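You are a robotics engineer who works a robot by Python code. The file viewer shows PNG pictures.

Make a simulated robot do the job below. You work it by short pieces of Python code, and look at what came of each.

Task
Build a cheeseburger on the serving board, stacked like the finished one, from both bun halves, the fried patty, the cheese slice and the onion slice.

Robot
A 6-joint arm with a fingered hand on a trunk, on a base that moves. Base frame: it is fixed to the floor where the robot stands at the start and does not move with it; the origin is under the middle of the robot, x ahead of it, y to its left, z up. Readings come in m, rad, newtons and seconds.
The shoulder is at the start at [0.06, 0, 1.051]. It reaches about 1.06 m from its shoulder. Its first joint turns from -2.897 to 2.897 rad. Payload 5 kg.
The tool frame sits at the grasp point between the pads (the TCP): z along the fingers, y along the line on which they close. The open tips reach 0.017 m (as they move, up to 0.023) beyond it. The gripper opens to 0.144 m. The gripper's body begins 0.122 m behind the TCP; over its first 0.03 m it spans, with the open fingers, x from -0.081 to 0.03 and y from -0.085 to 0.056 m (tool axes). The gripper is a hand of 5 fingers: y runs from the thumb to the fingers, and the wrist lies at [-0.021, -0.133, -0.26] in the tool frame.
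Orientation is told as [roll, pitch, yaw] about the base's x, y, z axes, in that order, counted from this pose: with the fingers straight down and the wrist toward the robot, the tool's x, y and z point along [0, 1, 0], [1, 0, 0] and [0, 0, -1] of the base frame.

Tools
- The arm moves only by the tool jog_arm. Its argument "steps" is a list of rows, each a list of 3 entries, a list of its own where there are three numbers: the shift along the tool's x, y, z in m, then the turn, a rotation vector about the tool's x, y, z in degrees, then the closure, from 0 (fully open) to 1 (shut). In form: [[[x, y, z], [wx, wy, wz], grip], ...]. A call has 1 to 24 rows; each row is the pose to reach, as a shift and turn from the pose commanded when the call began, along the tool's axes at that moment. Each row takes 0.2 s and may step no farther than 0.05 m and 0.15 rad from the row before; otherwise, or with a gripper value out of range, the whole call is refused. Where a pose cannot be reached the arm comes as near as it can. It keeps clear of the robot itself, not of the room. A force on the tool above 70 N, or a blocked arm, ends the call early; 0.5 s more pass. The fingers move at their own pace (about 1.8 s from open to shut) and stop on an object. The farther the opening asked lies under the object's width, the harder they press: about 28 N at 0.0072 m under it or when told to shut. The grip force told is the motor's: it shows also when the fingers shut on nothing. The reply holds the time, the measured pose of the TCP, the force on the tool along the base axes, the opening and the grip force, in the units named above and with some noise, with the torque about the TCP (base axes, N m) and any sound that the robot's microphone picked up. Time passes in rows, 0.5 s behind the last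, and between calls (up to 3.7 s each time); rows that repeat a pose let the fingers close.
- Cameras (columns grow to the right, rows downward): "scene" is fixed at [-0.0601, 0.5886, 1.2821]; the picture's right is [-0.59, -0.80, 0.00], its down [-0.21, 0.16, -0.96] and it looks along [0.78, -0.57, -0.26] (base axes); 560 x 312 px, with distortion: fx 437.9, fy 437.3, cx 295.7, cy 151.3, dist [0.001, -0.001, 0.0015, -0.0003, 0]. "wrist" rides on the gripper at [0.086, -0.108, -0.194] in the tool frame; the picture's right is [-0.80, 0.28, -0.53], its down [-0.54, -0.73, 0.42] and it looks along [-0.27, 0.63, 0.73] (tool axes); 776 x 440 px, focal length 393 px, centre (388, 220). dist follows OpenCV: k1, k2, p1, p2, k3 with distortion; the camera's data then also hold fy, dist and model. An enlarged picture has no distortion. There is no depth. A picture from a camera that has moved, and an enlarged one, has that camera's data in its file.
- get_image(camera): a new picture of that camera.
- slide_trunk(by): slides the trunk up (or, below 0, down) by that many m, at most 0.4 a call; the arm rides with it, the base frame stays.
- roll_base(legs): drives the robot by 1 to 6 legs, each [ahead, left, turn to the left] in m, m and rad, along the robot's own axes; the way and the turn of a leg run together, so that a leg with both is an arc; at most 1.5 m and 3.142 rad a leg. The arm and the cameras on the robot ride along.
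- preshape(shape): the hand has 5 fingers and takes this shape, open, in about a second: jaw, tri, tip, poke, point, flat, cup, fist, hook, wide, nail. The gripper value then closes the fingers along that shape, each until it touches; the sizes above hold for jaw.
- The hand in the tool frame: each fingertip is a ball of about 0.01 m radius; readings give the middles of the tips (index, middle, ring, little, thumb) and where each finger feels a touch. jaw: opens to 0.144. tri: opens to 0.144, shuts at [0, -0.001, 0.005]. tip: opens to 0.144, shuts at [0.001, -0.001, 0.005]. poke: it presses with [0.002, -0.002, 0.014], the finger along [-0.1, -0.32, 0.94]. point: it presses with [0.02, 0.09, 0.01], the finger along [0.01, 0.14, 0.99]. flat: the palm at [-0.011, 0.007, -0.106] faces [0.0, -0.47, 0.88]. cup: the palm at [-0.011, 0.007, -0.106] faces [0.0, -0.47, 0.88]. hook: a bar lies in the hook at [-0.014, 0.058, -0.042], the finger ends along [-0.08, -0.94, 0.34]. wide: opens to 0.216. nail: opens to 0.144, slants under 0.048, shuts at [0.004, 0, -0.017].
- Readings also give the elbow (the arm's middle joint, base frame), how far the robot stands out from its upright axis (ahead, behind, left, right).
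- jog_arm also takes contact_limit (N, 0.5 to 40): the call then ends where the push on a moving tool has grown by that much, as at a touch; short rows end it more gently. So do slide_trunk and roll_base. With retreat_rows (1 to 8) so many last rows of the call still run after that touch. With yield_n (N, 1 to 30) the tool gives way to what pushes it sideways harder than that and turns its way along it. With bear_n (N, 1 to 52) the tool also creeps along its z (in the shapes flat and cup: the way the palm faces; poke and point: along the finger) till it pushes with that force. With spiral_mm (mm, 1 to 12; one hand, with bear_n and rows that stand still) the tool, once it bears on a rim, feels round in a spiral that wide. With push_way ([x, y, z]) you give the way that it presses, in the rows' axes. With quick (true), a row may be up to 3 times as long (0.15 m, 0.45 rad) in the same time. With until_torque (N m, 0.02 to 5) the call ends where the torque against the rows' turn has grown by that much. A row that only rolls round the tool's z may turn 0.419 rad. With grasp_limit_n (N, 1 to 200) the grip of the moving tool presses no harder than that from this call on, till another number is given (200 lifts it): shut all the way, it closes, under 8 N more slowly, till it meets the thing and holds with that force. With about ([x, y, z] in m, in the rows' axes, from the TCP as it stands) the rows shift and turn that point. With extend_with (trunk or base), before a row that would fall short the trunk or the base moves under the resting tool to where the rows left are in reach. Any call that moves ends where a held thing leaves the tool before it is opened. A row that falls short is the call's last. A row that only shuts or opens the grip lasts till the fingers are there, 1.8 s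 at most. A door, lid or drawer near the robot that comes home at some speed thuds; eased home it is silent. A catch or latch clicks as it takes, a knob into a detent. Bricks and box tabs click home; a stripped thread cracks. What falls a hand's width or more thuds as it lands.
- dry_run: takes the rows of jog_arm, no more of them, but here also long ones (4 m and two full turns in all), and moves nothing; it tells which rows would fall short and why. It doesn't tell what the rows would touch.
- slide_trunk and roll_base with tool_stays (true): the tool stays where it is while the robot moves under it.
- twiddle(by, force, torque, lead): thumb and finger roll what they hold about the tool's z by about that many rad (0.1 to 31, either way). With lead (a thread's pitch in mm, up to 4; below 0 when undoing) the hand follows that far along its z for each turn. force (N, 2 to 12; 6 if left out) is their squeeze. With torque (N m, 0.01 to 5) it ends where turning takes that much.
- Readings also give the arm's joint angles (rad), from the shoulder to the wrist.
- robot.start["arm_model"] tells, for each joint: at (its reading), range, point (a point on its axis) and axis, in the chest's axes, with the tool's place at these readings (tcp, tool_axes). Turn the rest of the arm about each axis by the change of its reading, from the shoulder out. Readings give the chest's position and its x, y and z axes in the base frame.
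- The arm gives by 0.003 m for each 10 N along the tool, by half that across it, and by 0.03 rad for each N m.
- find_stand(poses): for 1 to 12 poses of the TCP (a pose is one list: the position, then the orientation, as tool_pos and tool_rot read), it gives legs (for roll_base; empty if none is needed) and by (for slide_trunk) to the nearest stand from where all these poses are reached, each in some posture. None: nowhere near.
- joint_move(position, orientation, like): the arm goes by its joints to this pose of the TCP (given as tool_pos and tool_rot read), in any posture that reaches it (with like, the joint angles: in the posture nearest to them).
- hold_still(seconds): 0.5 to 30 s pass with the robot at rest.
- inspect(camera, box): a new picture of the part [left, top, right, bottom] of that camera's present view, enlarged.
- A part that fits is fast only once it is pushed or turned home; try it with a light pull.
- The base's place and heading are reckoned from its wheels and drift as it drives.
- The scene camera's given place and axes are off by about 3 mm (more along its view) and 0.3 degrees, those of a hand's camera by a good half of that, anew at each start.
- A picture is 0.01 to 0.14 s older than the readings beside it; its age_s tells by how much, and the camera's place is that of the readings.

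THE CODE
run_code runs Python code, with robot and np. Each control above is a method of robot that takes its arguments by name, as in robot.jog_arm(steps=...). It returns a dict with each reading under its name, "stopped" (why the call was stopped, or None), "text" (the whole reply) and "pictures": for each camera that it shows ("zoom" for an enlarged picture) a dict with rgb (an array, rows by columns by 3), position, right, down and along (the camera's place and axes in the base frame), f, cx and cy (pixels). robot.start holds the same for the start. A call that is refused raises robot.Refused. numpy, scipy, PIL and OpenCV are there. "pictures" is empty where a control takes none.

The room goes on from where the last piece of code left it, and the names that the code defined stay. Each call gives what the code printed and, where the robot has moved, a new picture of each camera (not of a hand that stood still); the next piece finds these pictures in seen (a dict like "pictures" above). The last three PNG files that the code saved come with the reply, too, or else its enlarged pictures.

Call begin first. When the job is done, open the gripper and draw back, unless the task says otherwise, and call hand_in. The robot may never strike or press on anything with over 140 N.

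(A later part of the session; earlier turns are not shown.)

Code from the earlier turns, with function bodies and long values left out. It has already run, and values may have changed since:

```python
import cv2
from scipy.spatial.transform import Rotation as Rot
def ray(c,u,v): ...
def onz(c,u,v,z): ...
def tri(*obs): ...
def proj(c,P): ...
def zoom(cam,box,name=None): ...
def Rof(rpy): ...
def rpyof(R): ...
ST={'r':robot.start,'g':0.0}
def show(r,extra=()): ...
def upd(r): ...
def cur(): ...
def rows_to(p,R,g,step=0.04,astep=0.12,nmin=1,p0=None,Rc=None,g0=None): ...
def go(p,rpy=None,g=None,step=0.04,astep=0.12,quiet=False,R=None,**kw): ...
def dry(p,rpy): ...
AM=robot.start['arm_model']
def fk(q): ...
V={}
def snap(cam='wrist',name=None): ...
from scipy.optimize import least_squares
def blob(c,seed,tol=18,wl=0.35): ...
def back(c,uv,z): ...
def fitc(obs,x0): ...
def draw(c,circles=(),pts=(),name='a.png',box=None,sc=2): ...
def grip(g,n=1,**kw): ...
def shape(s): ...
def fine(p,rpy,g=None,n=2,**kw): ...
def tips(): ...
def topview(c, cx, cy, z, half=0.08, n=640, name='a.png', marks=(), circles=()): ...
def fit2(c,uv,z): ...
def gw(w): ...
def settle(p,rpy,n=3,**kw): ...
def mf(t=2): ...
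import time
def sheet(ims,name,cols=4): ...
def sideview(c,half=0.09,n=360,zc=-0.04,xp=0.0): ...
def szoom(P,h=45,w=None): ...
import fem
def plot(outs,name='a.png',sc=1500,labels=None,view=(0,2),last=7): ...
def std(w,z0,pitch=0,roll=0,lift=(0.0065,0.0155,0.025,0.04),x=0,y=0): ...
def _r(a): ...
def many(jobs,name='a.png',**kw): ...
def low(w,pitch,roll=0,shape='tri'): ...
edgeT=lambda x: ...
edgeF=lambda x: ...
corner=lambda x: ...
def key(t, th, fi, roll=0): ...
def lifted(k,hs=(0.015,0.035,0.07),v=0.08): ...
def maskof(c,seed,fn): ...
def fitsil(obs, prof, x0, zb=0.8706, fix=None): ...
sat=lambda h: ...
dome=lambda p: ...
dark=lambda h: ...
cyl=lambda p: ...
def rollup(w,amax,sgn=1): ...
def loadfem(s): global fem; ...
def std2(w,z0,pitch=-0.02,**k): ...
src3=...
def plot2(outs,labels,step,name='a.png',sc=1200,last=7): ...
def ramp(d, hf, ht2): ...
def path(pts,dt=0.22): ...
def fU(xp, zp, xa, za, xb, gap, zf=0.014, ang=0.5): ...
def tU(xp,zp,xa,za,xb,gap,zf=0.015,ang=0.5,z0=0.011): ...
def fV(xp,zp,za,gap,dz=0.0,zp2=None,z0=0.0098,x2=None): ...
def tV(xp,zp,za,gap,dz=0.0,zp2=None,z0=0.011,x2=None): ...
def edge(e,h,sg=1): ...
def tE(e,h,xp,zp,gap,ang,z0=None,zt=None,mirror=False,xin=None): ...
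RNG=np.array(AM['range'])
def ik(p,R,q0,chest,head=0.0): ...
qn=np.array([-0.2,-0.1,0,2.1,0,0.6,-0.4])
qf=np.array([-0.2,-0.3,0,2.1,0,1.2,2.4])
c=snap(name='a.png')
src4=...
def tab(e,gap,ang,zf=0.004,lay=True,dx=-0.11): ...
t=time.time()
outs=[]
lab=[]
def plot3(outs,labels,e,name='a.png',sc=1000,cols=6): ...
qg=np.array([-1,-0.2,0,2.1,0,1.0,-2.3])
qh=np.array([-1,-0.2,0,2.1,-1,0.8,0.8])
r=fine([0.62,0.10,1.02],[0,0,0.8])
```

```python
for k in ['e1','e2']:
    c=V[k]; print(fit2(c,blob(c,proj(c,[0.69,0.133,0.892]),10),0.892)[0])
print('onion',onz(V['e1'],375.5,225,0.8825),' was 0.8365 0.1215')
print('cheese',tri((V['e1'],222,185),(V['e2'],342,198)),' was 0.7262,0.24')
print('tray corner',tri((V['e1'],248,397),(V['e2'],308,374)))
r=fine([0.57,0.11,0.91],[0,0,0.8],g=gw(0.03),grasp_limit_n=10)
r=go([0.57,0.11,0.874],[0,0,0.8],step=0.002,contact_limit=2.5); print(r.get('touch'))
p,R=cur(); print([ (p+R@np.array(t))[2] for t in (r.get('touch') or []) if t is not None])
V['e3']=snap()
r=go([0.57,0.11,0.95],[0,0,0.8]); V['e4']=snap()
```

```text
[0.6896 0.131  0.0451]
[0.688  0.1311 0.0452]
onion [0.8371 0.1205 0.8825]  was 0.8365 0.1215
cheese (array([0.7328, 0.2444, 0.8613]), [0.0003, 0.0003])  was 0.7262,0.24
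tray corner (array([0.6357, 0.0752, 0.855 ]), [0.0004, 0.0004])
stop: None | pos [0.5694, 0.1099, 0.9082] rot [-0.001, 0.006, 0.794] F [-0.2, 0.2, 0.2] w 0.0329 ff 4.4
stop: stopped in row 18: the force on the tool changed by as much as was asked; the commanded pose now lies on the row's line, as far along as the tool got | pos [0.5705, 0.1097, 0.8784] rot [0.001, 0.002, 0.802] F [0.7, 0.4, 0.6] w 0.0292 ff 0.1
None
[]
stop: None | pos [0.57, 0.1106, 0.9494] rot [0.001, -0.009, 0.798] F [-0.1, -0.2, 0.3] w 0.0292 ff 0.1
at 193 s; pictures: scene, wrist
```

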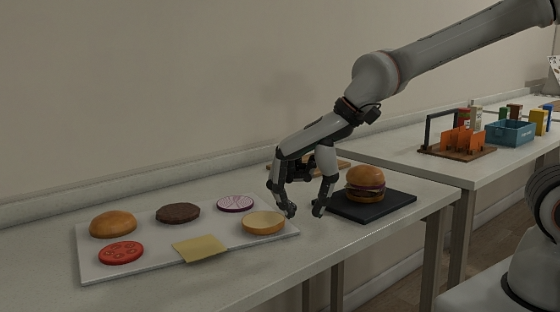

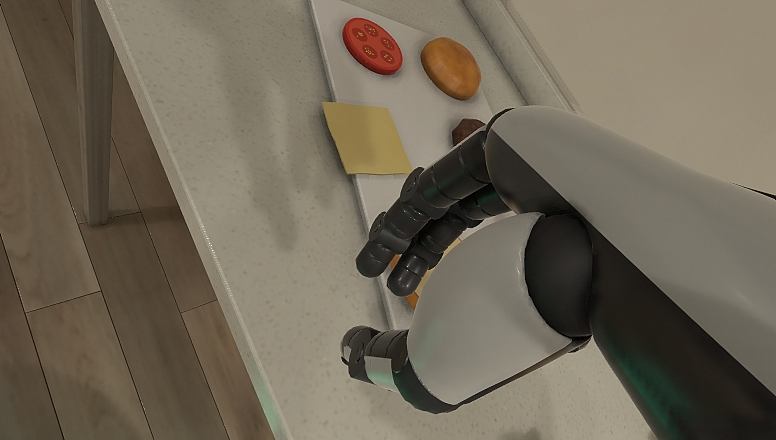

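```python
ZT=0.8612
a=topview(V['e4'],0.53,0.13,ZT,half=0.08,n=480,name=None); b=topview(V['e2'],0.53,0.13,ZT,half=0.08,n=480,name=None); c_=topview(V['e3'],0.53,0.13,ZT,half=0.08,n=480,name=None)
sheet([a,b,c_],'a.png',3)
zoom('wrist',[190,240,330,400],'b.png')
zoom('scene',[280,225,400,305],'c.png')
```

```text
at 193 s; pictures: a.png, b.png, c.png
```

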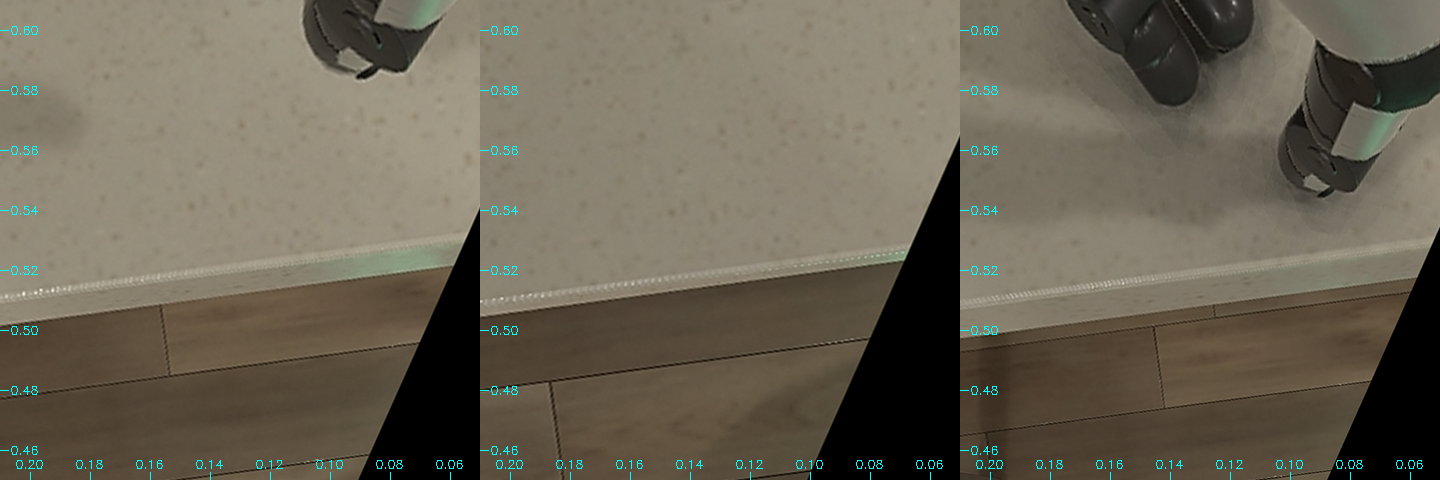

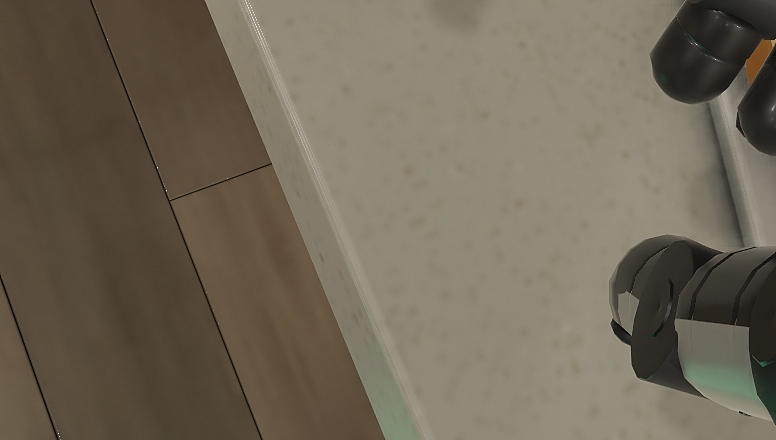

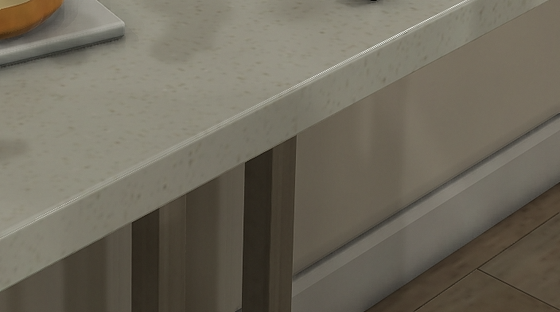

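```python
def pose2(O,yaw,th,fi):
    # O: world xy origin; th, fi: (distance along the yaw direction, world z) of the thumb and finger ball centres
    k=key(0,th,fi); R=Rof([0,k[5],yaw])
    return np.array([O[0]+k[1]*np.cos(yaw),O[1]+k[1]*np.sin(yaw),k[3]]),R,k[7]
def follow(wps,step=0.008,astep=0.05,quiet=False,**kw):
    # wps: list of (p,R,g)
    pa,Ra=cur(); seq=[]
    for p,R,g in wps:
        w=Rot.from_matrix(Ra.T@R).as_rotvec(); n=int(max(1,np.ceil(np.linalg.norm(p-pa)/step),np.ceil(np.linalg.norm(w)/astep)))
        for i in range(1,n+1): seq.append((pa+(p-pa)*i/n,Ra@Rot.from_rotvec(w*i/n).as_matrix(),g))
        pa,Ra=np.array(p),R
    p0,Rc=cur()
    while seq:
        ch,seq=seq[:24],seq[24:]
        rows=[[(Rc.T@(p-p0)).tolist(),np.degrees(Rot.from_matrix(Rc.T@R).as_rotvec()).tolist(),float(np.clip(g,0,1))] for p,R,g in ch]
        ST['g']=float(np.clip(ch[-1][2],0,1)); r=upd(robot.jog_arm(steps=rows,**kw)); p0,Rc=ch[-1][:2]
        if r['stopped']: break
    if not quiet or r['stopped']: show(r)
    return r
YE=0.126; nE=np.array([np.cos(YE),np.sin(YE)]); tE_=np.array([-nE[1],nE[0]]); E0=np.array([0.5185,0.13])
BOT=np.array([0.689,0.131]); ZY=0.8706
O=E0+tE_*((BOT-E0)@tE_); s0=(BOT-E0)@nE; print(O,s0)
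r=go([0.60,0.115,0.96],[0,0,0.5],g=gw(0.114))
r=fine([*BOT,0.93],[0,-0.015,YE],n=2)
c=snap(); print(fit2(c,blob(c,proj(c,[*BOT,0.892]),10),0.892)[0])
r=go([*BOT,0.8892],[0,-0.015,YE],step=0.005,contact_limit=3); print(r.get('touch'),r['joint angles'])
r=grip(gw(0.092)); r=grip(gw(0.079),grasp_limit_n=5); show(r)
zoom('scene',[215,175,315,255],'a.png')
```

```text
[0.5211 0.1097] 0.1692740275078069
stop: None | pos [0.5995, 0.1149, 0.9601] rot [0.005, 0.008, 0.504] F [-0.3, 0.0, -0.6] w 0.1107 ff 0.2
stop: None | pos [0.6886, 0.1294, 0.9285] rot [0.002, -0.012, 0.126] F [-0.1, -0.1, 0.6] w 0.1165 ff 0.0
[0.6893 0.1337 0.0437]
stop: None | pos [0.6896, 0.1309, 0.8899] rot [0.002, -0.012, 0.126] F [-0.8, -0.5, -0.1] w 0.1165 ff 0.1
None [-0.721, 0.113, 0.0, 2.061, -0.908, 0.606, 1.021]
stop: None | pos [0.6897, 0.1311, 0.8904] rot [0.002, -0.014, 0.126] F [0.8, 0.8, -0.6] w 0.0827 ff 4.7
at 201 s; pictures: scene, wrist, a.png
```

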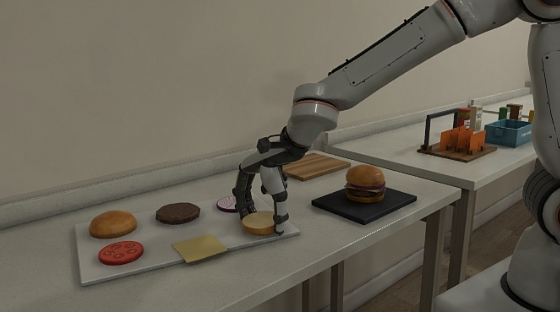

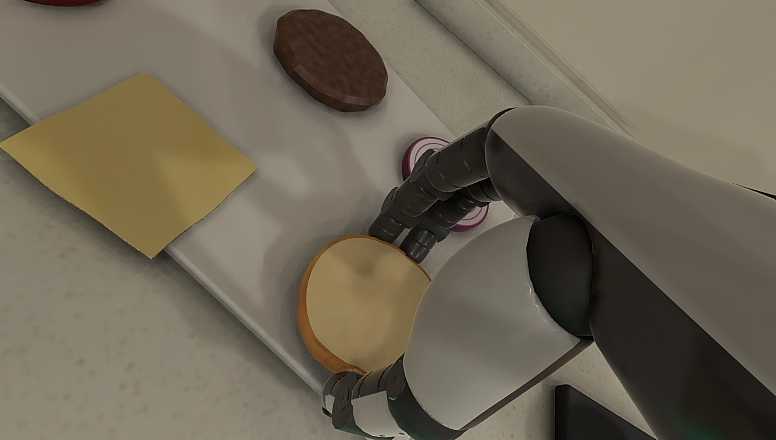

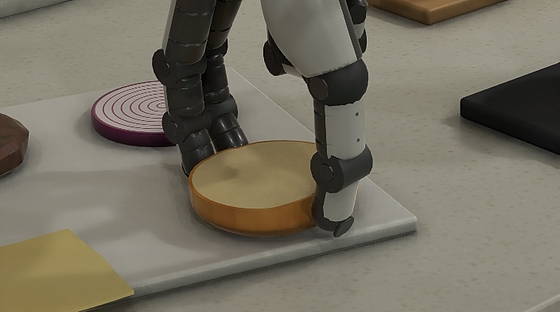

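```python
g=ST['g']; d=0.0493
def sl(s,zt,zf):
    p,R,w=pose2(O,YE,(s-d-0.0007,zt),(s+d-0.0007,zf)); return (p,R,g)
zf=ZY+0.0115; zt=ZY+0.0135
print(sl(s0,zt,zf)[0],rpyof(sl(s0,zt,zf)[1]))
r=follow([sl(0.135,zt,zf),sl(0.11,zt-0.004,zf),sl(0.09,zt-0.009,zf)],step=0.005,contact_limit=5)
zoom('scene',[225,185,345,275],'a.png')
```

```text
[0.689  0.131  0.8891] [ 0.     -0.0101  0.126 ]
stop: None | pos [0.609, 0.1229, 0.8838] rot [-0.004, -0.104, 0.124] F [0.5, 0.3, 0.8] w 0.0686 ff 1.3
at 205 s; pictures: scene, wrist, a.png
```

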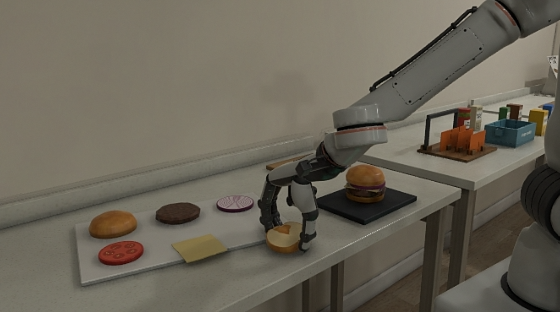

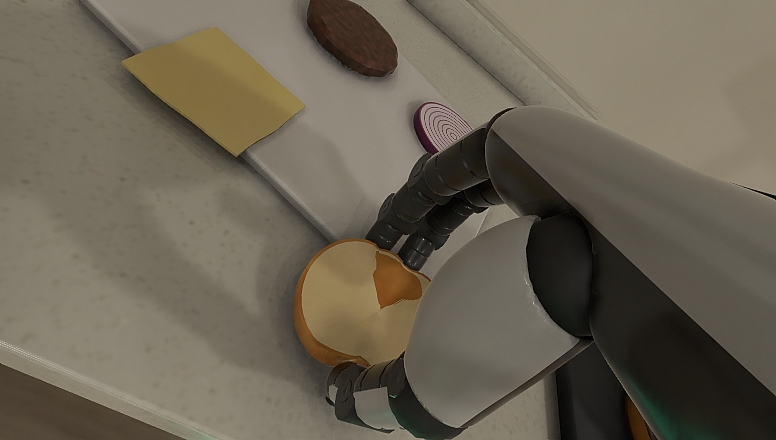

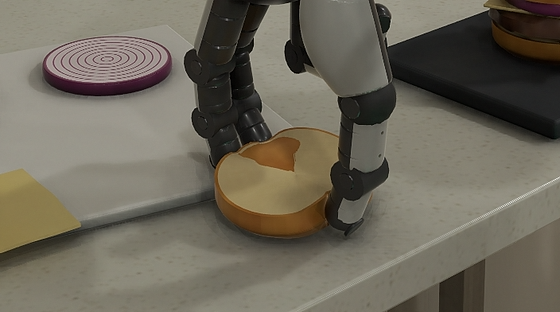

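```python
r=grip(gw(0.102),grasp_limit_n=10); r=upd(robot.hold_still(seconds=1)); show(r,['fingertips'])
zoom('scene',[245,200,335,270],'a.png')
c=snap(); x,P=fit2(c,blob(c,proj(c,[0.607,0.135,0.886]),10),0.886); print(x,(x[:2]-E0)@nE)
topview(c,0.60,0.12,0.886,name='b.png',circles=[(x[0],x[1],0.0475)])
```

```text
stop: None | pos [0.6092, 0.1228, 0.8837] rot [-0.004, -0.102, 0.124] F [-0.9, 0.9, 0.0] w 0.1042 ff 0.1
   fingertips [[0.0118, 0.0618, 0.0061], [-0.0133, 0.0612, 0.006], [-0.0358, -0.0096, -0.0783], [-0.0519, -0.0121, -0.0881], [0.0006, -0.0629, 0.0053]]
[0.6036 0.1345 0.0365] 0.08496216379232878
at 207 s; pictures: scene, wrist, a.png, b.png
```

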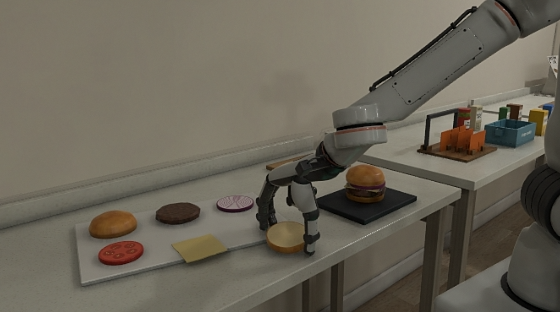

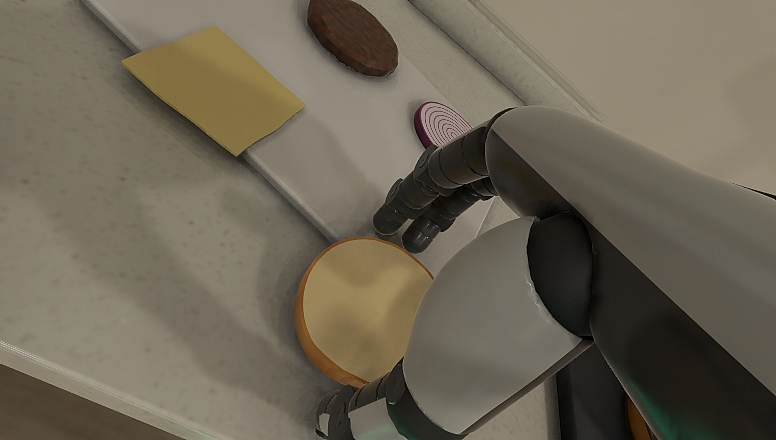

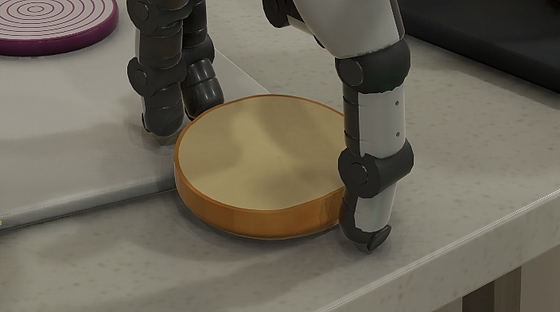

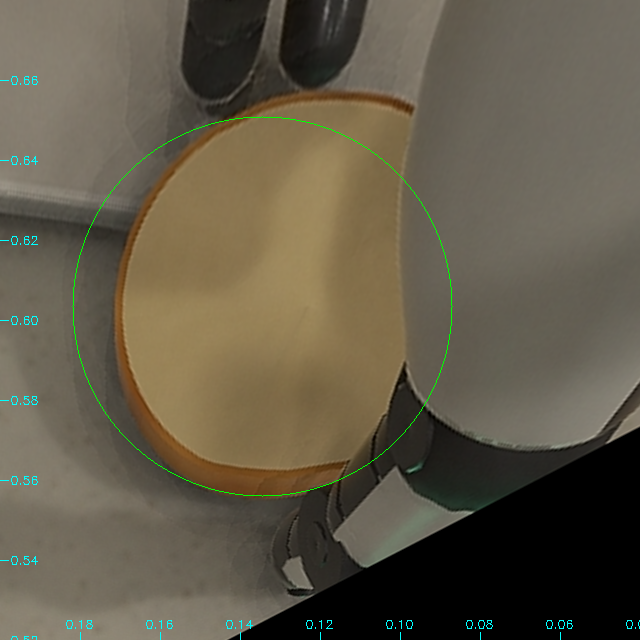

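```python
p,R=cur()
r=go(p+np.r_[-0.050*nE,0],[0,-0.10,YE],step=0.004,contact_limit=4)
print(tips()[[0,1,4]],(tips()[[0,1,4],:2]-E0)@nE)
zoom('scene',[255,205,345,275],'a.png')
```

```text
stop: None | pos [0.5598, 0.1147, 0.884] rot [0.004, -0.099, 0.121] F [-0.1, -0.6, -0.1] w 0.1043 ff 0.1
[[0.62   0.1339 0.8841]
 [0.6225 0.1089 0.884 ]
 [0.4981 0.1078 0.8725]] [ 0.1012  0.1005 -0.023 ]
at 210 s; pictures: scene, wrist, a.png
```

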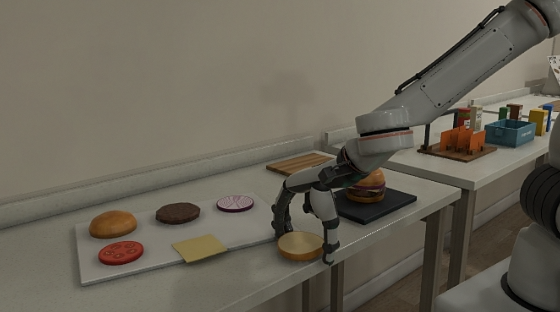

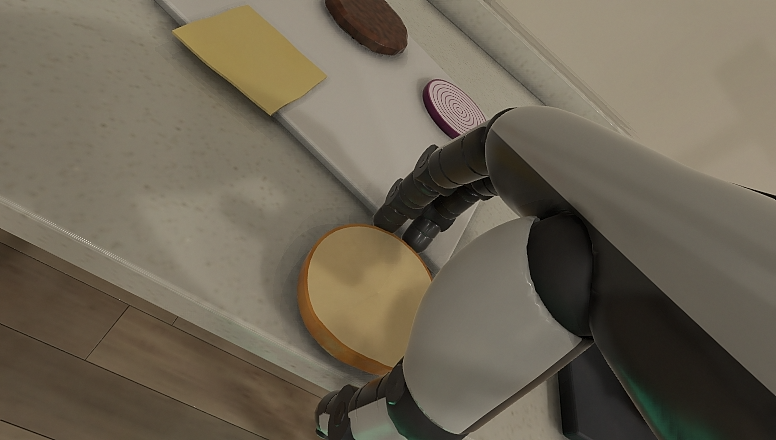

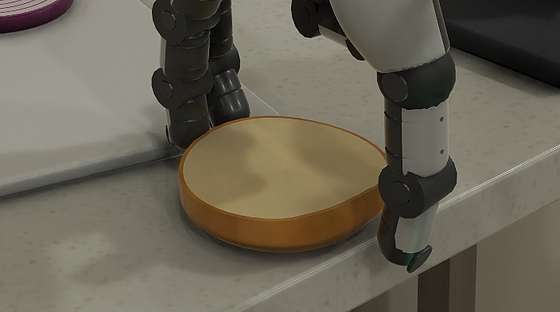

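```python
t=time.time();outs=[];lab=[]
for e in [0.010,0.007,0.005]:
    o=fem.run([(0,0,0,0.3,0,0,0,0.1),(1.2,0,0,0.3,0,0,0,0.1)],E=2300,rho=280,mut=0.35,ns=2,step=(e,0.0),ground=lambda x:-1.0,damp=4)
    print(e,[l['x'].mean(0)[[0,2]] for l in o['log']],o['log'][-1]['x'][:,2].min())
for e,gap,ang,mu,rho in [(0.017,0.009,0.95,0.6,280),(0.017,0.009,1.1,0.6,280),(0.020,0.009,0.95,0.8,250)]:
    outs.append(fem.run(tab(e,gap,ang,zf=0.0)[:7],E=2600,rho=rho,mu=mu,mut=0.4,ns=1,step=(e,0.0),ground=lambda x:-1.0)); lab.append('%d m%.1f'%(e*1e3,mu))
plot3(outs,lab,0.017); print(time.time()-t)
```

```text
0.01 [array([-0.    ,  0.0106]), array([0.015 , 0.0024]), array([ 0.0616, -0.6976])] -0.7103524077558475
0.007 [array([-0.    ,  0.0106]), array([ 0.0561, -0.3231]), array([ 0.0525, -0.8983])] -0.9159423828394615
0.005 [array([-0.    ,  0.0106]), array([ 0.0547, -0.4062]), array([ 0.0624, -0.9217])] -0.9402683797238333
47.42543315887451
at 210 s; pictures: a.png
```

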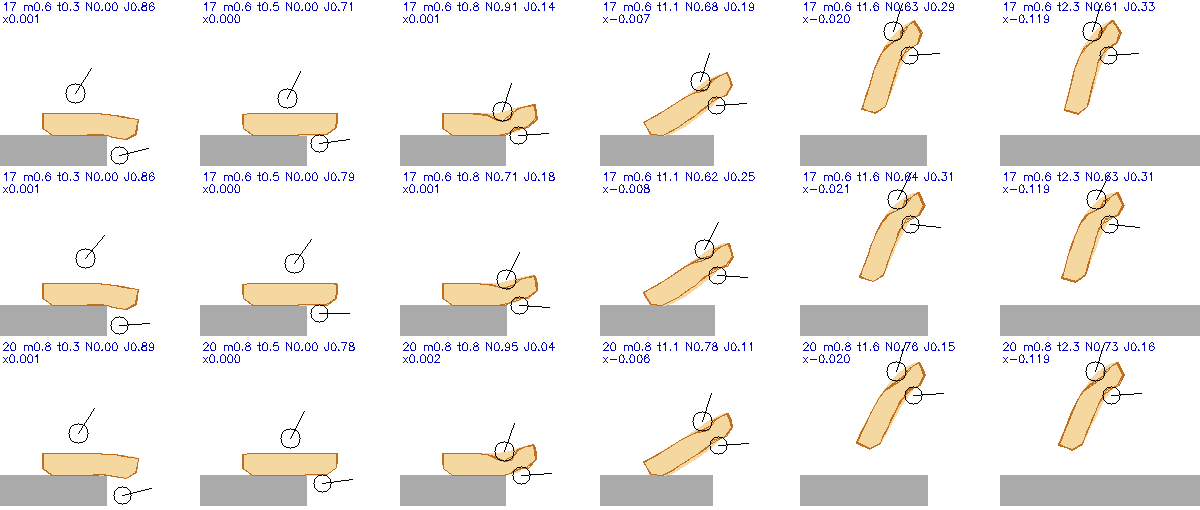

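```python
def bunface(c,guess,z,name=None):
    uv=blob(c,proj(c,[*guess,z]),10); hsv=cv2.cvtColor(c['rgb'],cv2.COLOR_RGB2HSV)
    om=cv2.dilate(((hsv[...,1]>150)&(hsv[...,0]<19)).astype(np.uint8),np.ones((5,5),np.uint8))
    uv=uv[om[uv[:,1].astype(int),uv[:,0].astype(int)]>0]; P=back(c,uv,z)[:,:2]
    s=least_squares(lambda x:np.linalg.norm(P-x,axis=1)-0.045,guess,loss='cauchy',f_scale=0.0007)
    if name: topview(c,*s.x,z,name=name,circles=[(*s.x,0.0475)])
    return s.x
c=snap(); x=bunface(c,[0.568,0.116],ZT+0.0215); print(x,(x-E0)@nE)
g=ST['g']; d=0.0618
def sl2(sf,zt,zf):
    p,R,w=pose2(O,YE,(sf-2*d,zt),(sf,zf)); return (p,R,g)
r=follow([sl2(0.098,ZT+0.013,ZT+0.013),sl2(0.078,ZT+0.013,ZT+0.013)],step=0.003,contact_limit=4)
print(tips()[[0,1,4]],(tips()[[0,1,4],:2]-E0)@nE, r['joint angles'])
c=snap(); x=bunface(c,x-0.02*nE,ZT+0.0215,'b.png'); print(x,(x-E0)@nE)
zoom('scene',[265,210,355,280],'a.png')
```

```text
[0.5679 0.1211] 0.04793666416905413
stop: None | pos [0.5378, 0.1115, 0.8801] rot [-0.003, -0.027, 0.13] F [-1.0, -0.6, 0.4] w 0.1043 ff 0.1
[[0.5977 0.1312 0.8756]
 [0.6003 0.1062 0.8758]
 [0.4755 0.1039 0.8731]] [ 0.0787  0.0782 -0.0459] [-1.0, -0.185, 0.0, 2.416, -1.103, 0.756, 1.344]
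[0.5458 0.1186] 0.025699312513075508
at 212 s; pictures: scene, wrist, b.png, a.png
```

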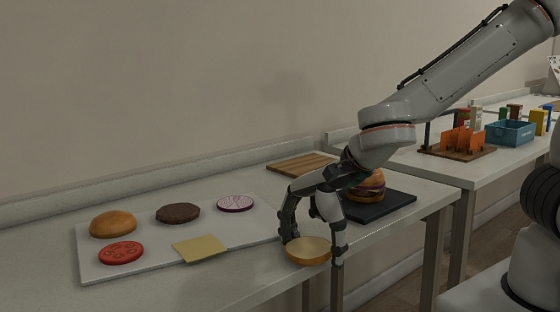

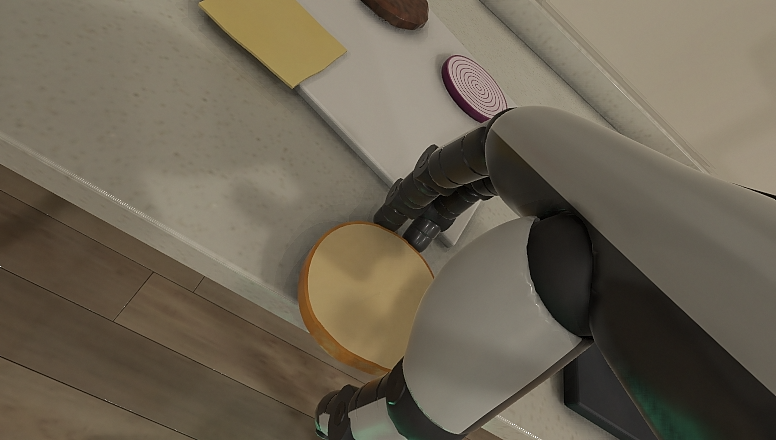

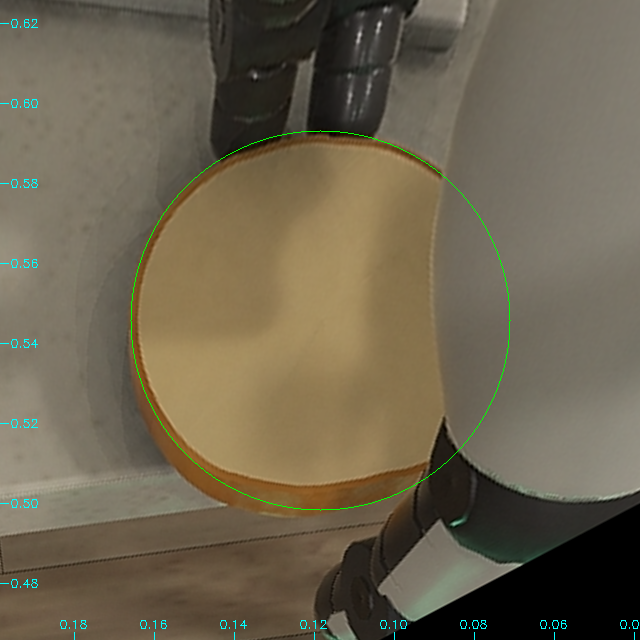

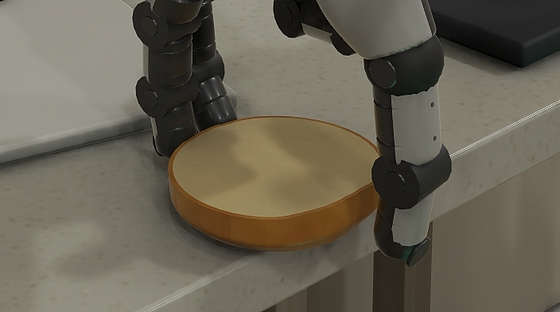

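```python
r=follow([sl2(0.069,ZT+0.013,ZT+0.013)],step=0.002,contact_limit=4)
r=upd(robot.hold_still(seconds=1.5))
c=snap(); x=bunface(c,x-0.009*nE,ZT+0.0215,'b.png'); print(x,(x-E0)@nE, (tips()[[0,1,4],:2]-E0)@nE)
zoom('scene',[275,220,345,275],'a.png')
```

```text
stop: None | pos [0.5278, 0.112, 0.8814] rot [-0.003, -0.027, 0.13] F [0.6, 0.2, 0.4] w 0.1043 ff 0.0
[0.5341 0.1171] 0.013885978192310713 [ 0.069   0.0686 -0.0556]
at 215 s; pictures: scene, wrist, b.png, a.png
```

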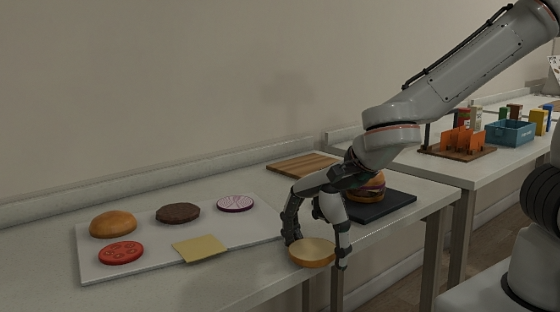

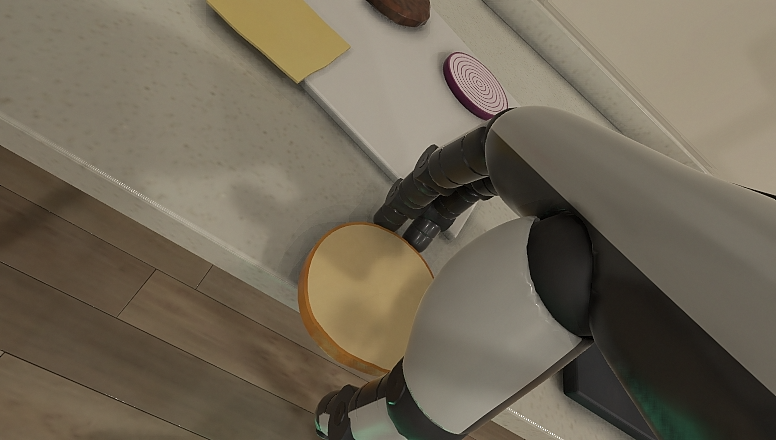

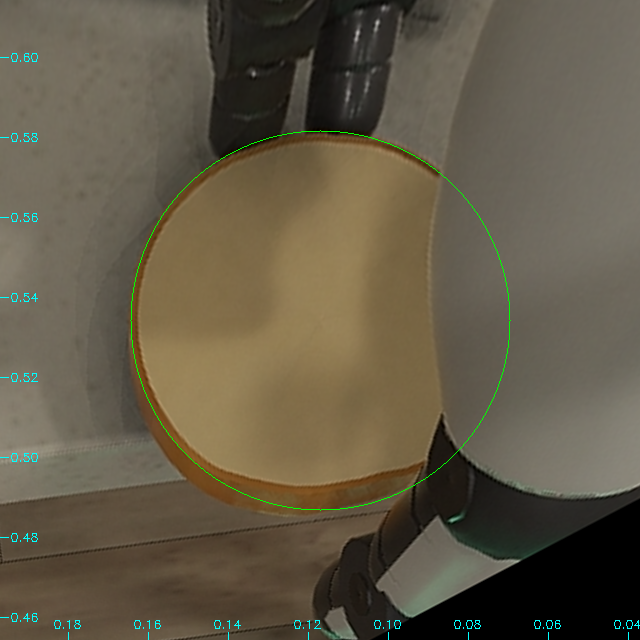

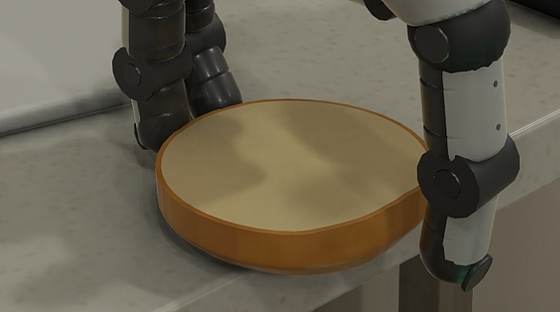

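```python
p,R=cur()
r=follow([(p+np.r_[0.007*nE,0],R,gw(0.112))],step=0.004); r=upd(robot.hold_still(seconds=2))
c=snap(); x=bunface(c,x,ZT+0.0215); print(x,(x-E0)@nE)
r=grip(gw(0.128)); p,R=cur()
r=follow([(p+[0,0,0.04],R,ST['g'])],step=0.008)
r=go([0.57,0.11,1.03],[0,0,0.5])
c=snap(); V['e5']=c; x=bunface(c,x,ZT+0.0215,'b.png'); print(x,(x-E0)@nE); BOT=x
zoom('scene',[275,220,345,275],'a.png')
PH=0.95; YF=YE-np.pi
for rp in [[0,0.3,1.5],[0,0.6,2.4],[0,PH,np.pi+YE]]:
    print(ik([0.52,0.11,1.03],Rof(rp),[-1,-0.2,0,2.1,0,1.0,-1.5],np.array(r['chest position'])))
```

```text
stop: None | pos [0.536, 0.1122, 0.8808] rot [-0.004, -0.026, 0.132] F [0.4, 0.0, -0.3] w 0.1145 ff 0.1
[0.5337 0.1184] 0.01361199215759435
stop: None | pos [0.5356, 0.1118, 0.9202] rot [0.004, -0.02, 0.131] F [0.5, 0.1, 0.1] w 0.1301 ff 0.1
stop: None | pos [0.57, 0.1125, 1.0305] rot [-0.003, -0.001, 0.501] F [-0.6, 0.1, -0.5] w 0.1301 ff 0.1
[0.5342 0.1158] 0.013829414736806203
(array([-0.6861, -0.1346,  0.    ,  1.8964, -0.1109,  1.3602, -1.2814]), np.float64(4.341868765232331e-10))
(array([-0.8913, -0.0108,  0.    ,  1.7634, -0.4536,  1.6599, -2.0177]), np.float64(2.5390138463579708e-11))
(array([-1.102 , -0.2774,  0.    ,  2.096 , -0.6627,  1.3739, -2.4661]), np.float64(1.3586870156466847e-08))
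at 221 s; pictures: scene, wrist, b.png, a.png
```

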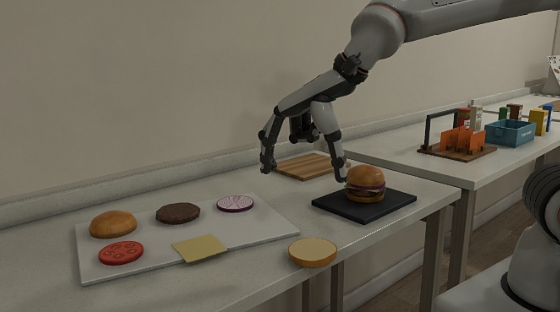

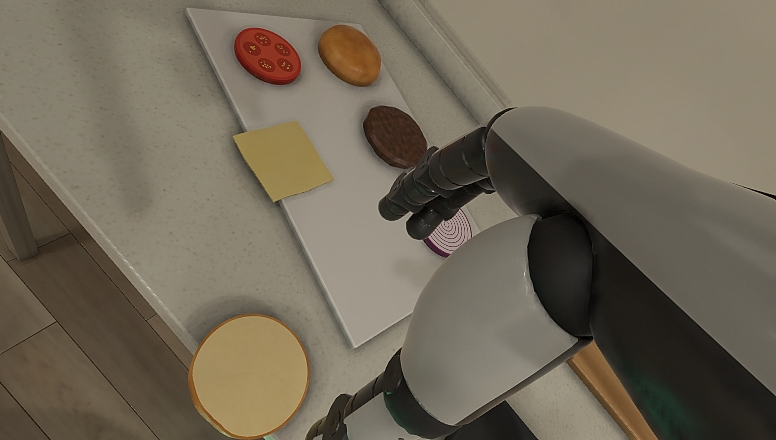

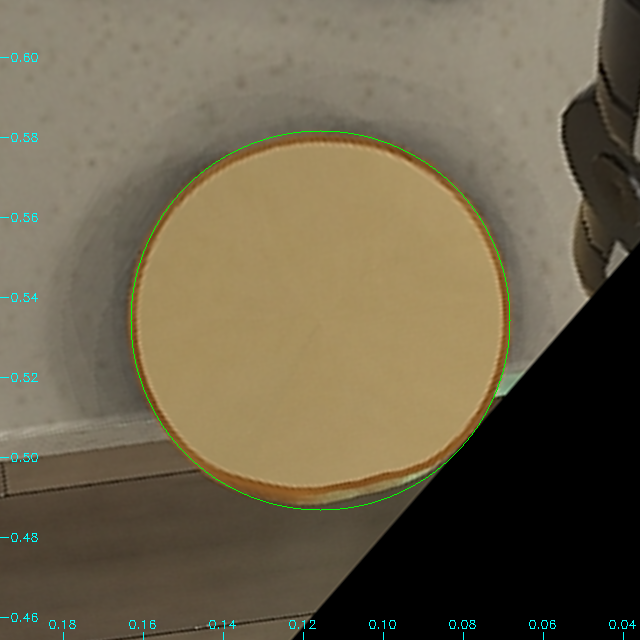

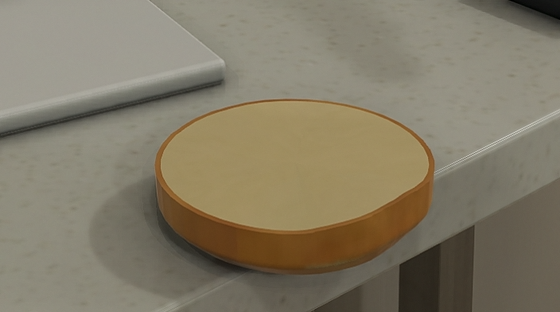

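```python
def dryw(wps):
    p0,Rc=cur(); rows=[]
    for p,R,g in wps: rows.append([(Rc.T@(np.array(p)-p0)).tolist(),np.degrees(Rot.from_matrix(Rc.T@R).as_rotvec()).tolist(),float(g)])
    t=robot.dry_run(steps=rows)['text']; print(t.split('\n')[0]); return t.startswith('every')
g=gw(0.05)
wps=[(np.array([0.58,0.11,1.05]),Rof([0,0.3,1.5]),g),(np.array([0.58,0.11,1.05]),Rof([0,0.6,2.4]),g),(np.array([0.56,0.11,1.03]),Rof([0,PH,np.pi+YE]),g)]
if dryw(wps): r=follow(wps,step=0.03,astep=0.12); print(r['joint angles'])
YB=np.pi-0.65
TR=[(np.array([0.68,0.06,1.0]),Rof([0,PH,np.pi-0.1]),g),(np.array([0.84,-0.03,1.0]),Rof([0,PH,np.pi-0.45]),g),(np.array([0.96,-0.21,1.0]),Rof([0,PH,YB]),g)]
zoom('scene',[250,90,420,260],'a.png')
if dryw(TR): r=follow(TR,step=0.025,astep=0.1); print(r['joint angles'])
V['b2']=snap()
```

```text
every row is in reach
stop: None | pos [0.5602, 0.1074, 1.0299] rot [-0.006, 0.955, -3.022] F [-0.2, 0.2, 0.7] w 0.0485 ff 0.0
[-1.004, -0.227, 0.0, 2.058, -0.632, 1.323, -2.543]
every row is in reach
stop: None | pos [0.9588, -0.2096, 0.9994] rot [0.012, 0.948, 2.498] F [0.4, -0.1, -0.8] w 0.0485 ff 0.1
[-0.133, 0.597, 0.0, 1.096, -0.653, 1.473, -2.731]
at 234 s; pictures: scene, wrist, a.png
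```

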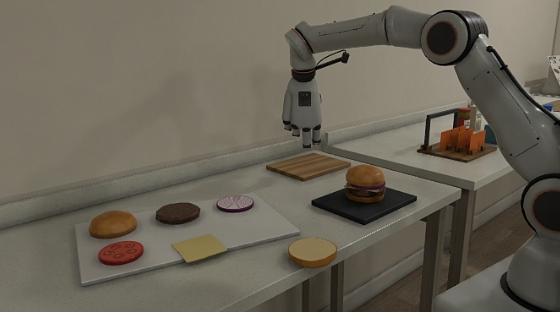

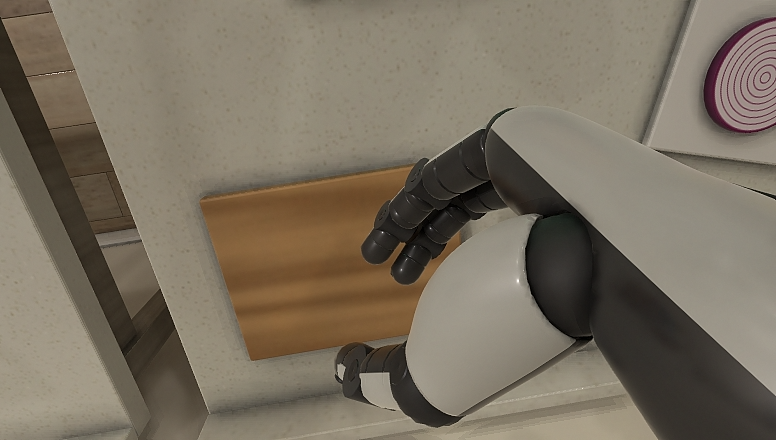

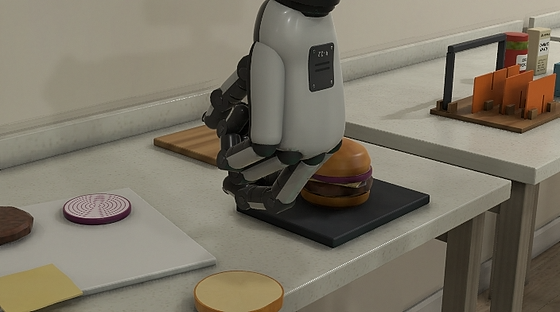

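```python
for uv in [(201,201),(251,360)]: print(onz(V['b2'],*uv,0.877))
def balls(w=None):
    p,R=cur(); w=0.144*(1-ST['g']) if w is None else w
    return p+R@np.array([0,-w/2-0.0105,0.0045]),p+R@np.array([0,w/2+0.009,0.0075])
def touches():
    p,R=cur(); return [(i,np.array(t),p+R@np.array(t)) for i,t in enumerate(ST['r'].get('touch') or []) if t is not None]
r=fine([0.975,-0.22,0.935],[0,PH,YB],g=gw(0.010)); print(r['fingertips'],r['gripper_width'],balls())
r=go([0.975,-0.22,0.897],[0,PH,YB],step=0.002,contact_limit=3); print(touches(),balls())
print(mf(1),touches())
V['b3']=snap()
zoom('scene',[255,110,355,190],'a.png')
r=go([0.96,-0.21,1.0],[0,PH,YB],step=0.02)
```

```text
[ 0.9295 -0.3525  0.877 ]
[ 1.093  -0.3318  0.877 ]
stop: None | pos [0.9762, -0.2201, 0.9352] rot [-0.012, 0.943, 2.485] F [0.1, -0.5, -0.6] w 0.0078 ff 0.0
[[0.0121, 0.0149, 0.0064], [-0.013, 0.0144, 0.0056], [-0.0353, -0.0105, -0.0777], [-0.051, -0.0122, -0.0884], [0.0, -0.0158, 0.0054]] 0.0078 (array([ 0.9863, -0.2278,  0.9451]), array([ 0.9745, -0.2187,  0.9195]))
stop: stopped in row 17: the force on the tool changed by as much as was asked; the commanded pose now lies on the row's line, as far along as the tool got | pos [0.9746, -0.2204, 0.9084] rot [0.005, 0.951, 2.497] F [0.5, -0.7, 2.8] w 0.0074 ff 0.1
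[(1, array([-0.0113,  0.0448, -0.0016]), array([ 0.9596, -0.195 ,  0.8728]))] (array([ 0.9847, -0.228 ,  0.9184]), array([ 0.973 , -0.2192,  0.8926]))
[-0.12 -0.73  3.51] [(1, array([-0.012 ,  0.0436, -0.0007]), array([ 0.961 , -0.1953,  0.8743]))]
stop: None | pos [0.9601, -0.2099, 0.9977] rot [0.008, 0.948, 2.497] F [1.0, 0.4, 0.3] w 0.0076 ff 0.1
at 241 s; pictures: scene, wrist, a.png
```

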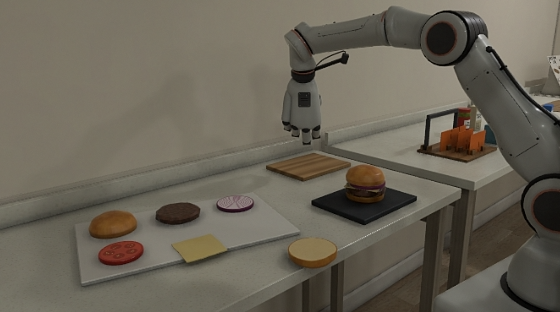

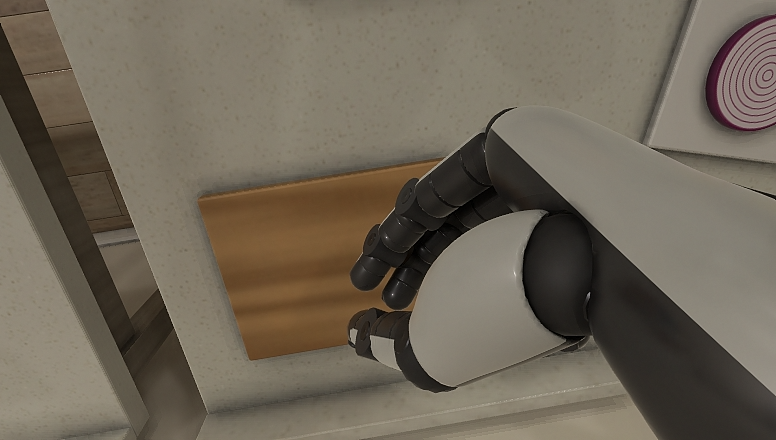

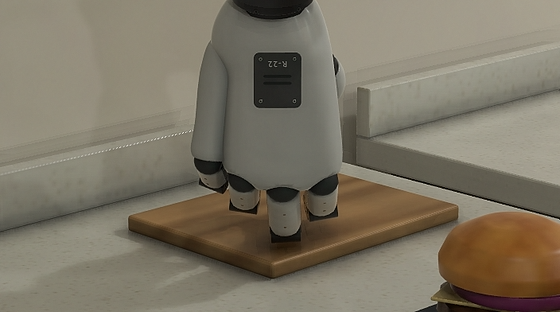

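```python
ZB=0.8745; BRD=np.array([0.997,-0.235])
def fpose(O,yaw,pitch,af,zf,w):
    # finger ball centre at distance af along yaw from O, height zf
    R=Rof([0,pitch,yaw]); f=np.array([O[0]+af*np.cos(yaw),O[1]+af*np.sin(yaw),zf])
    return (f-R@np.array([0,w/2+0.009,0.0075]),R,gw(w))
g=gw(0.056)
wps=[(TR[1][0],TR[1][1],g),(TR[0][0],TR[0][1],g),(np.array([0.56,0.11,1.0]),Rof([0,PH,np.pi+YE]),g)]
r=follow(wps,step=0.025,astep=0.1)
O=E0+tE_*((BOT-E0)@tE_); YF=YE+np.pi
wps=[fpose(O,YF,PH,0.06,ZT+0.08,0.056)]
if dryw(wps+[fpose(O,YF,PH,0.06,ZT-0.018,0.056),fpose(O,YF,PH,0.01,ZT-0.018,0.056)]):
    r=follow(wps,step=0.02)
    c=snap(); x=bunface(c,BOT,ZT+0.0215,'b.png'); print(x,(x-E0)@nE,(x-O)@tE_)
    r=follow([fpose(O,YF,PH,0.06,ZT-0.018,0.056)],step=0.008,contact_limit=4); print(balls(),r['joint angles'])
    zoom('scene',[270,190,400,300],'a.png')
```

```text
stop: None | pos [0.5598, 0.1127, 1.0007] rot [-0.009, 0.957, -3.03] F [0.8, 0.1, -0.5] w 0.0516 ff 0.0
every row is in reach
stop: None | pos [0.4769, 0.1089, 0.9751] rot [0.004, 0.95, -3.008] F [0.0, -0.7, 0.9] w 0.0516 ff 0.1
[0.536  0.1127] 0.01518490376603581 -0.003363222699448399
stop: None | pos [0.476, 0.1064, 0.8767] rot [0.003, 0.953, -3.009] F [-0.9, -0.2, 0.4] w 0.0516 ff 0.0
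(array([0.5017, 0.1098, 0.9055]), array([0.4608, 0.1044, 0.8422])) [-1.218, -0.169, 0.0, 2.4, -0.63, 0.935, -2.049]
at 253 s; pictures: scene, wrist, b.png, a.png
```

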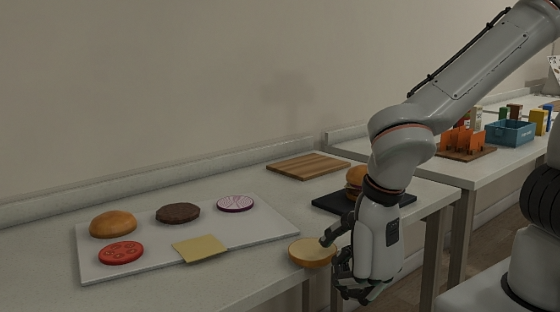

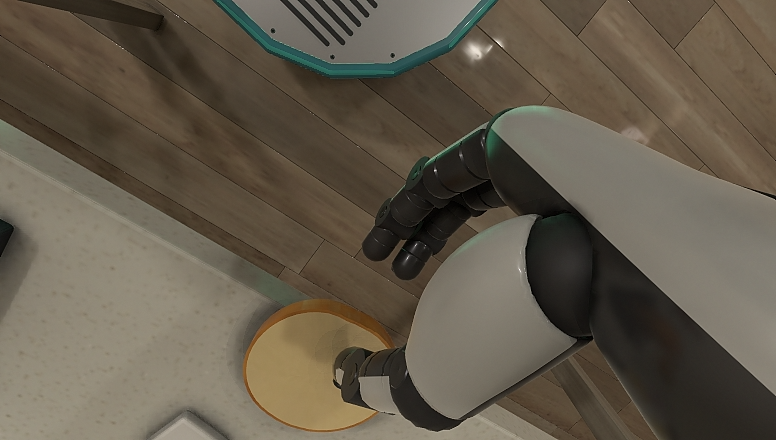

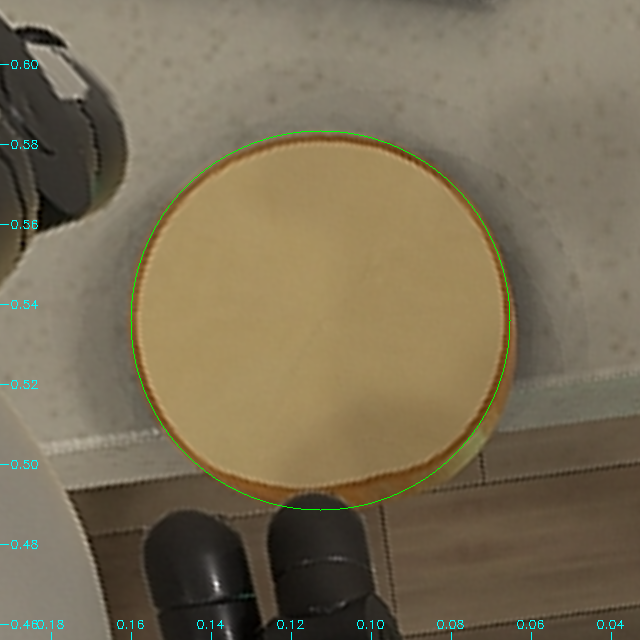

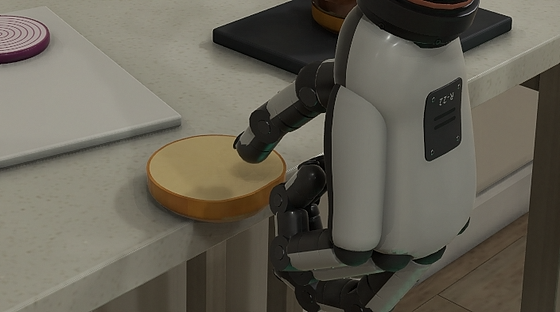

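```python
O=O-0.0015*tE_
r=follow([fpose(O,YF,PH,0.022,ZT-0.018,0.056)],step=0.006,contact_limit=4)
r=follow([fpose(O,YF,PH,0.004,ZT-0.018,0.056)],step=0.0015,contact_limit=2.5)
th,fi=balls(); print(touches(),(fi[:2]-E0)@nE,fi[2]-ZT,[(t[2][:2]-E0)@nE for t in touches()])
AF=-(fi[:2]-O)@nE+0.003
r=follow([fpose(O,YF,PH,AF,ZT-0.018,0.056)]); print(AF,touches())
zoom('scene',[280,215,370,295],'a.png')
```

```text
stop: None | pos [0.5156, 0.1131, 0.8778] rot [-0.004, 0.941, -3.022] F [-0.1, 0.6, -0.3] w 0.0516 ff 0.1
stop: stopped in row 11: the force on the tool changed by as much as was asked; the commanded pose now lies on the row's line, as far along as the tool got | pos [0.5285, 0.1135, 0.8789] rot [0.001, 0.953, -3.02] F [-1.0, -0.1, 0.2] w 0.0522 ff 0.1
[(1, array([-0.0146,  0.0363,  0.0172]), array([0.5198, 0.1271, 0.8393]))] -0.007470877494428696 -0.016805104515341007 [np.float64(0.000917733261160767)]
stop: None | pos [0.5249, 0.1127, 0.8751] rot [0.003, 0.952, -3.01] F [-0.2, -0.5, -1.0] w 0.0543 ff 0.1
0.010470877494428692 []
at 258 s; pictures: scene, wrist, a.png
```

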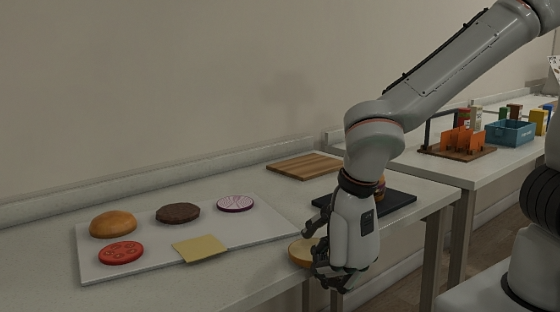

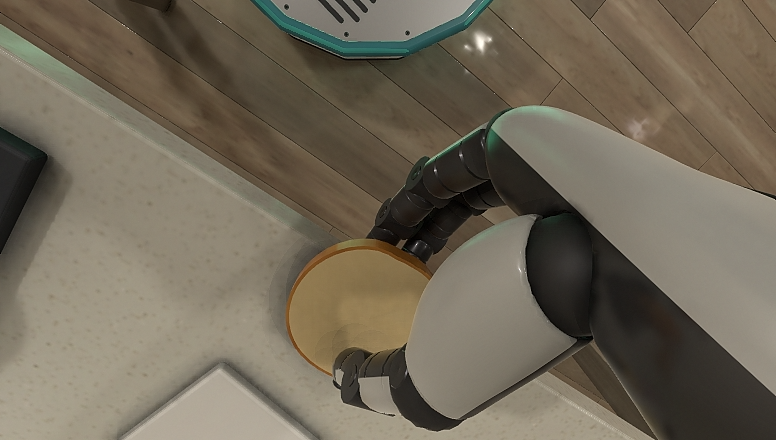

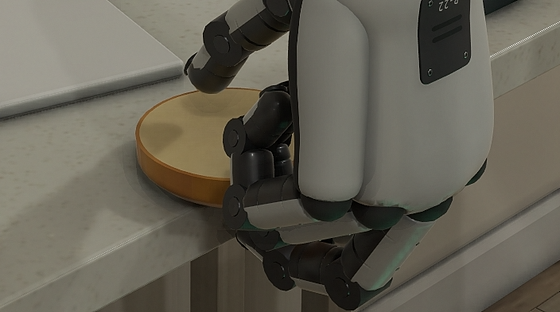

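```python
ws=np.arange(0.052,0.0235,-0.004)
wps=[fpose(O,YF,PH,0.0115+0.0015*i/(len(ws)-1),ZT-0.018+0.013*(i+1)/len(ws),w) for i,w in enumerate(ws)]
r=follow(wps,step=0.01,grasp_limit_n=8); print(touches(),r['fingertips'])
zoom('scene',[280,215,360,285],'a.png')
r=grip(gw(0.009),grasp_limit_n=1); show(r)
for i in range(3):
    r=upd(robot.hold_still(seconds=0.7)); t=np.array(r['fingertips']); print(r['gripper_width'],r['finger_force'],t[[0,1,4],1],r.get('touch'))
zoom('scene',[280,215,360,285],'b.png'); zoom('wrist',[260,200,480,400],'c.png')
```

```text
stop: None | pos [0.5138, 0.1124, 0.8805] rot [0.003, 0.952, -3.01] F [-1.3, -0.1, -0.3] w 0.0269 ff 4.6
[] [[0.0114, 0.0214, 0.0042], [-0.0115, 0.022, 0.0056], [-0.0345, -0.0096, -0.0794], [-0.0518, -0.0109, -0.089], [0.0008, -0.0225, 0.0043]]
stop: None | pos [0.5138, 0.1125, 0.8806] rot [0.003, 0.952, -3.01] F [0.4, 0.6, -0.3] w 0.0115 ff 0.5
0.0097 1.0 [ 0.0123  0.0145 -0.0181] None
0.009 0.7 [ 0.0123  0.0145 -0.0181] None
0.0089 0.8 [ 0.0123  0.0145 -0.0181] None
at 263 s; pictures: scene, wrist, a.png, b.png, c.png
```

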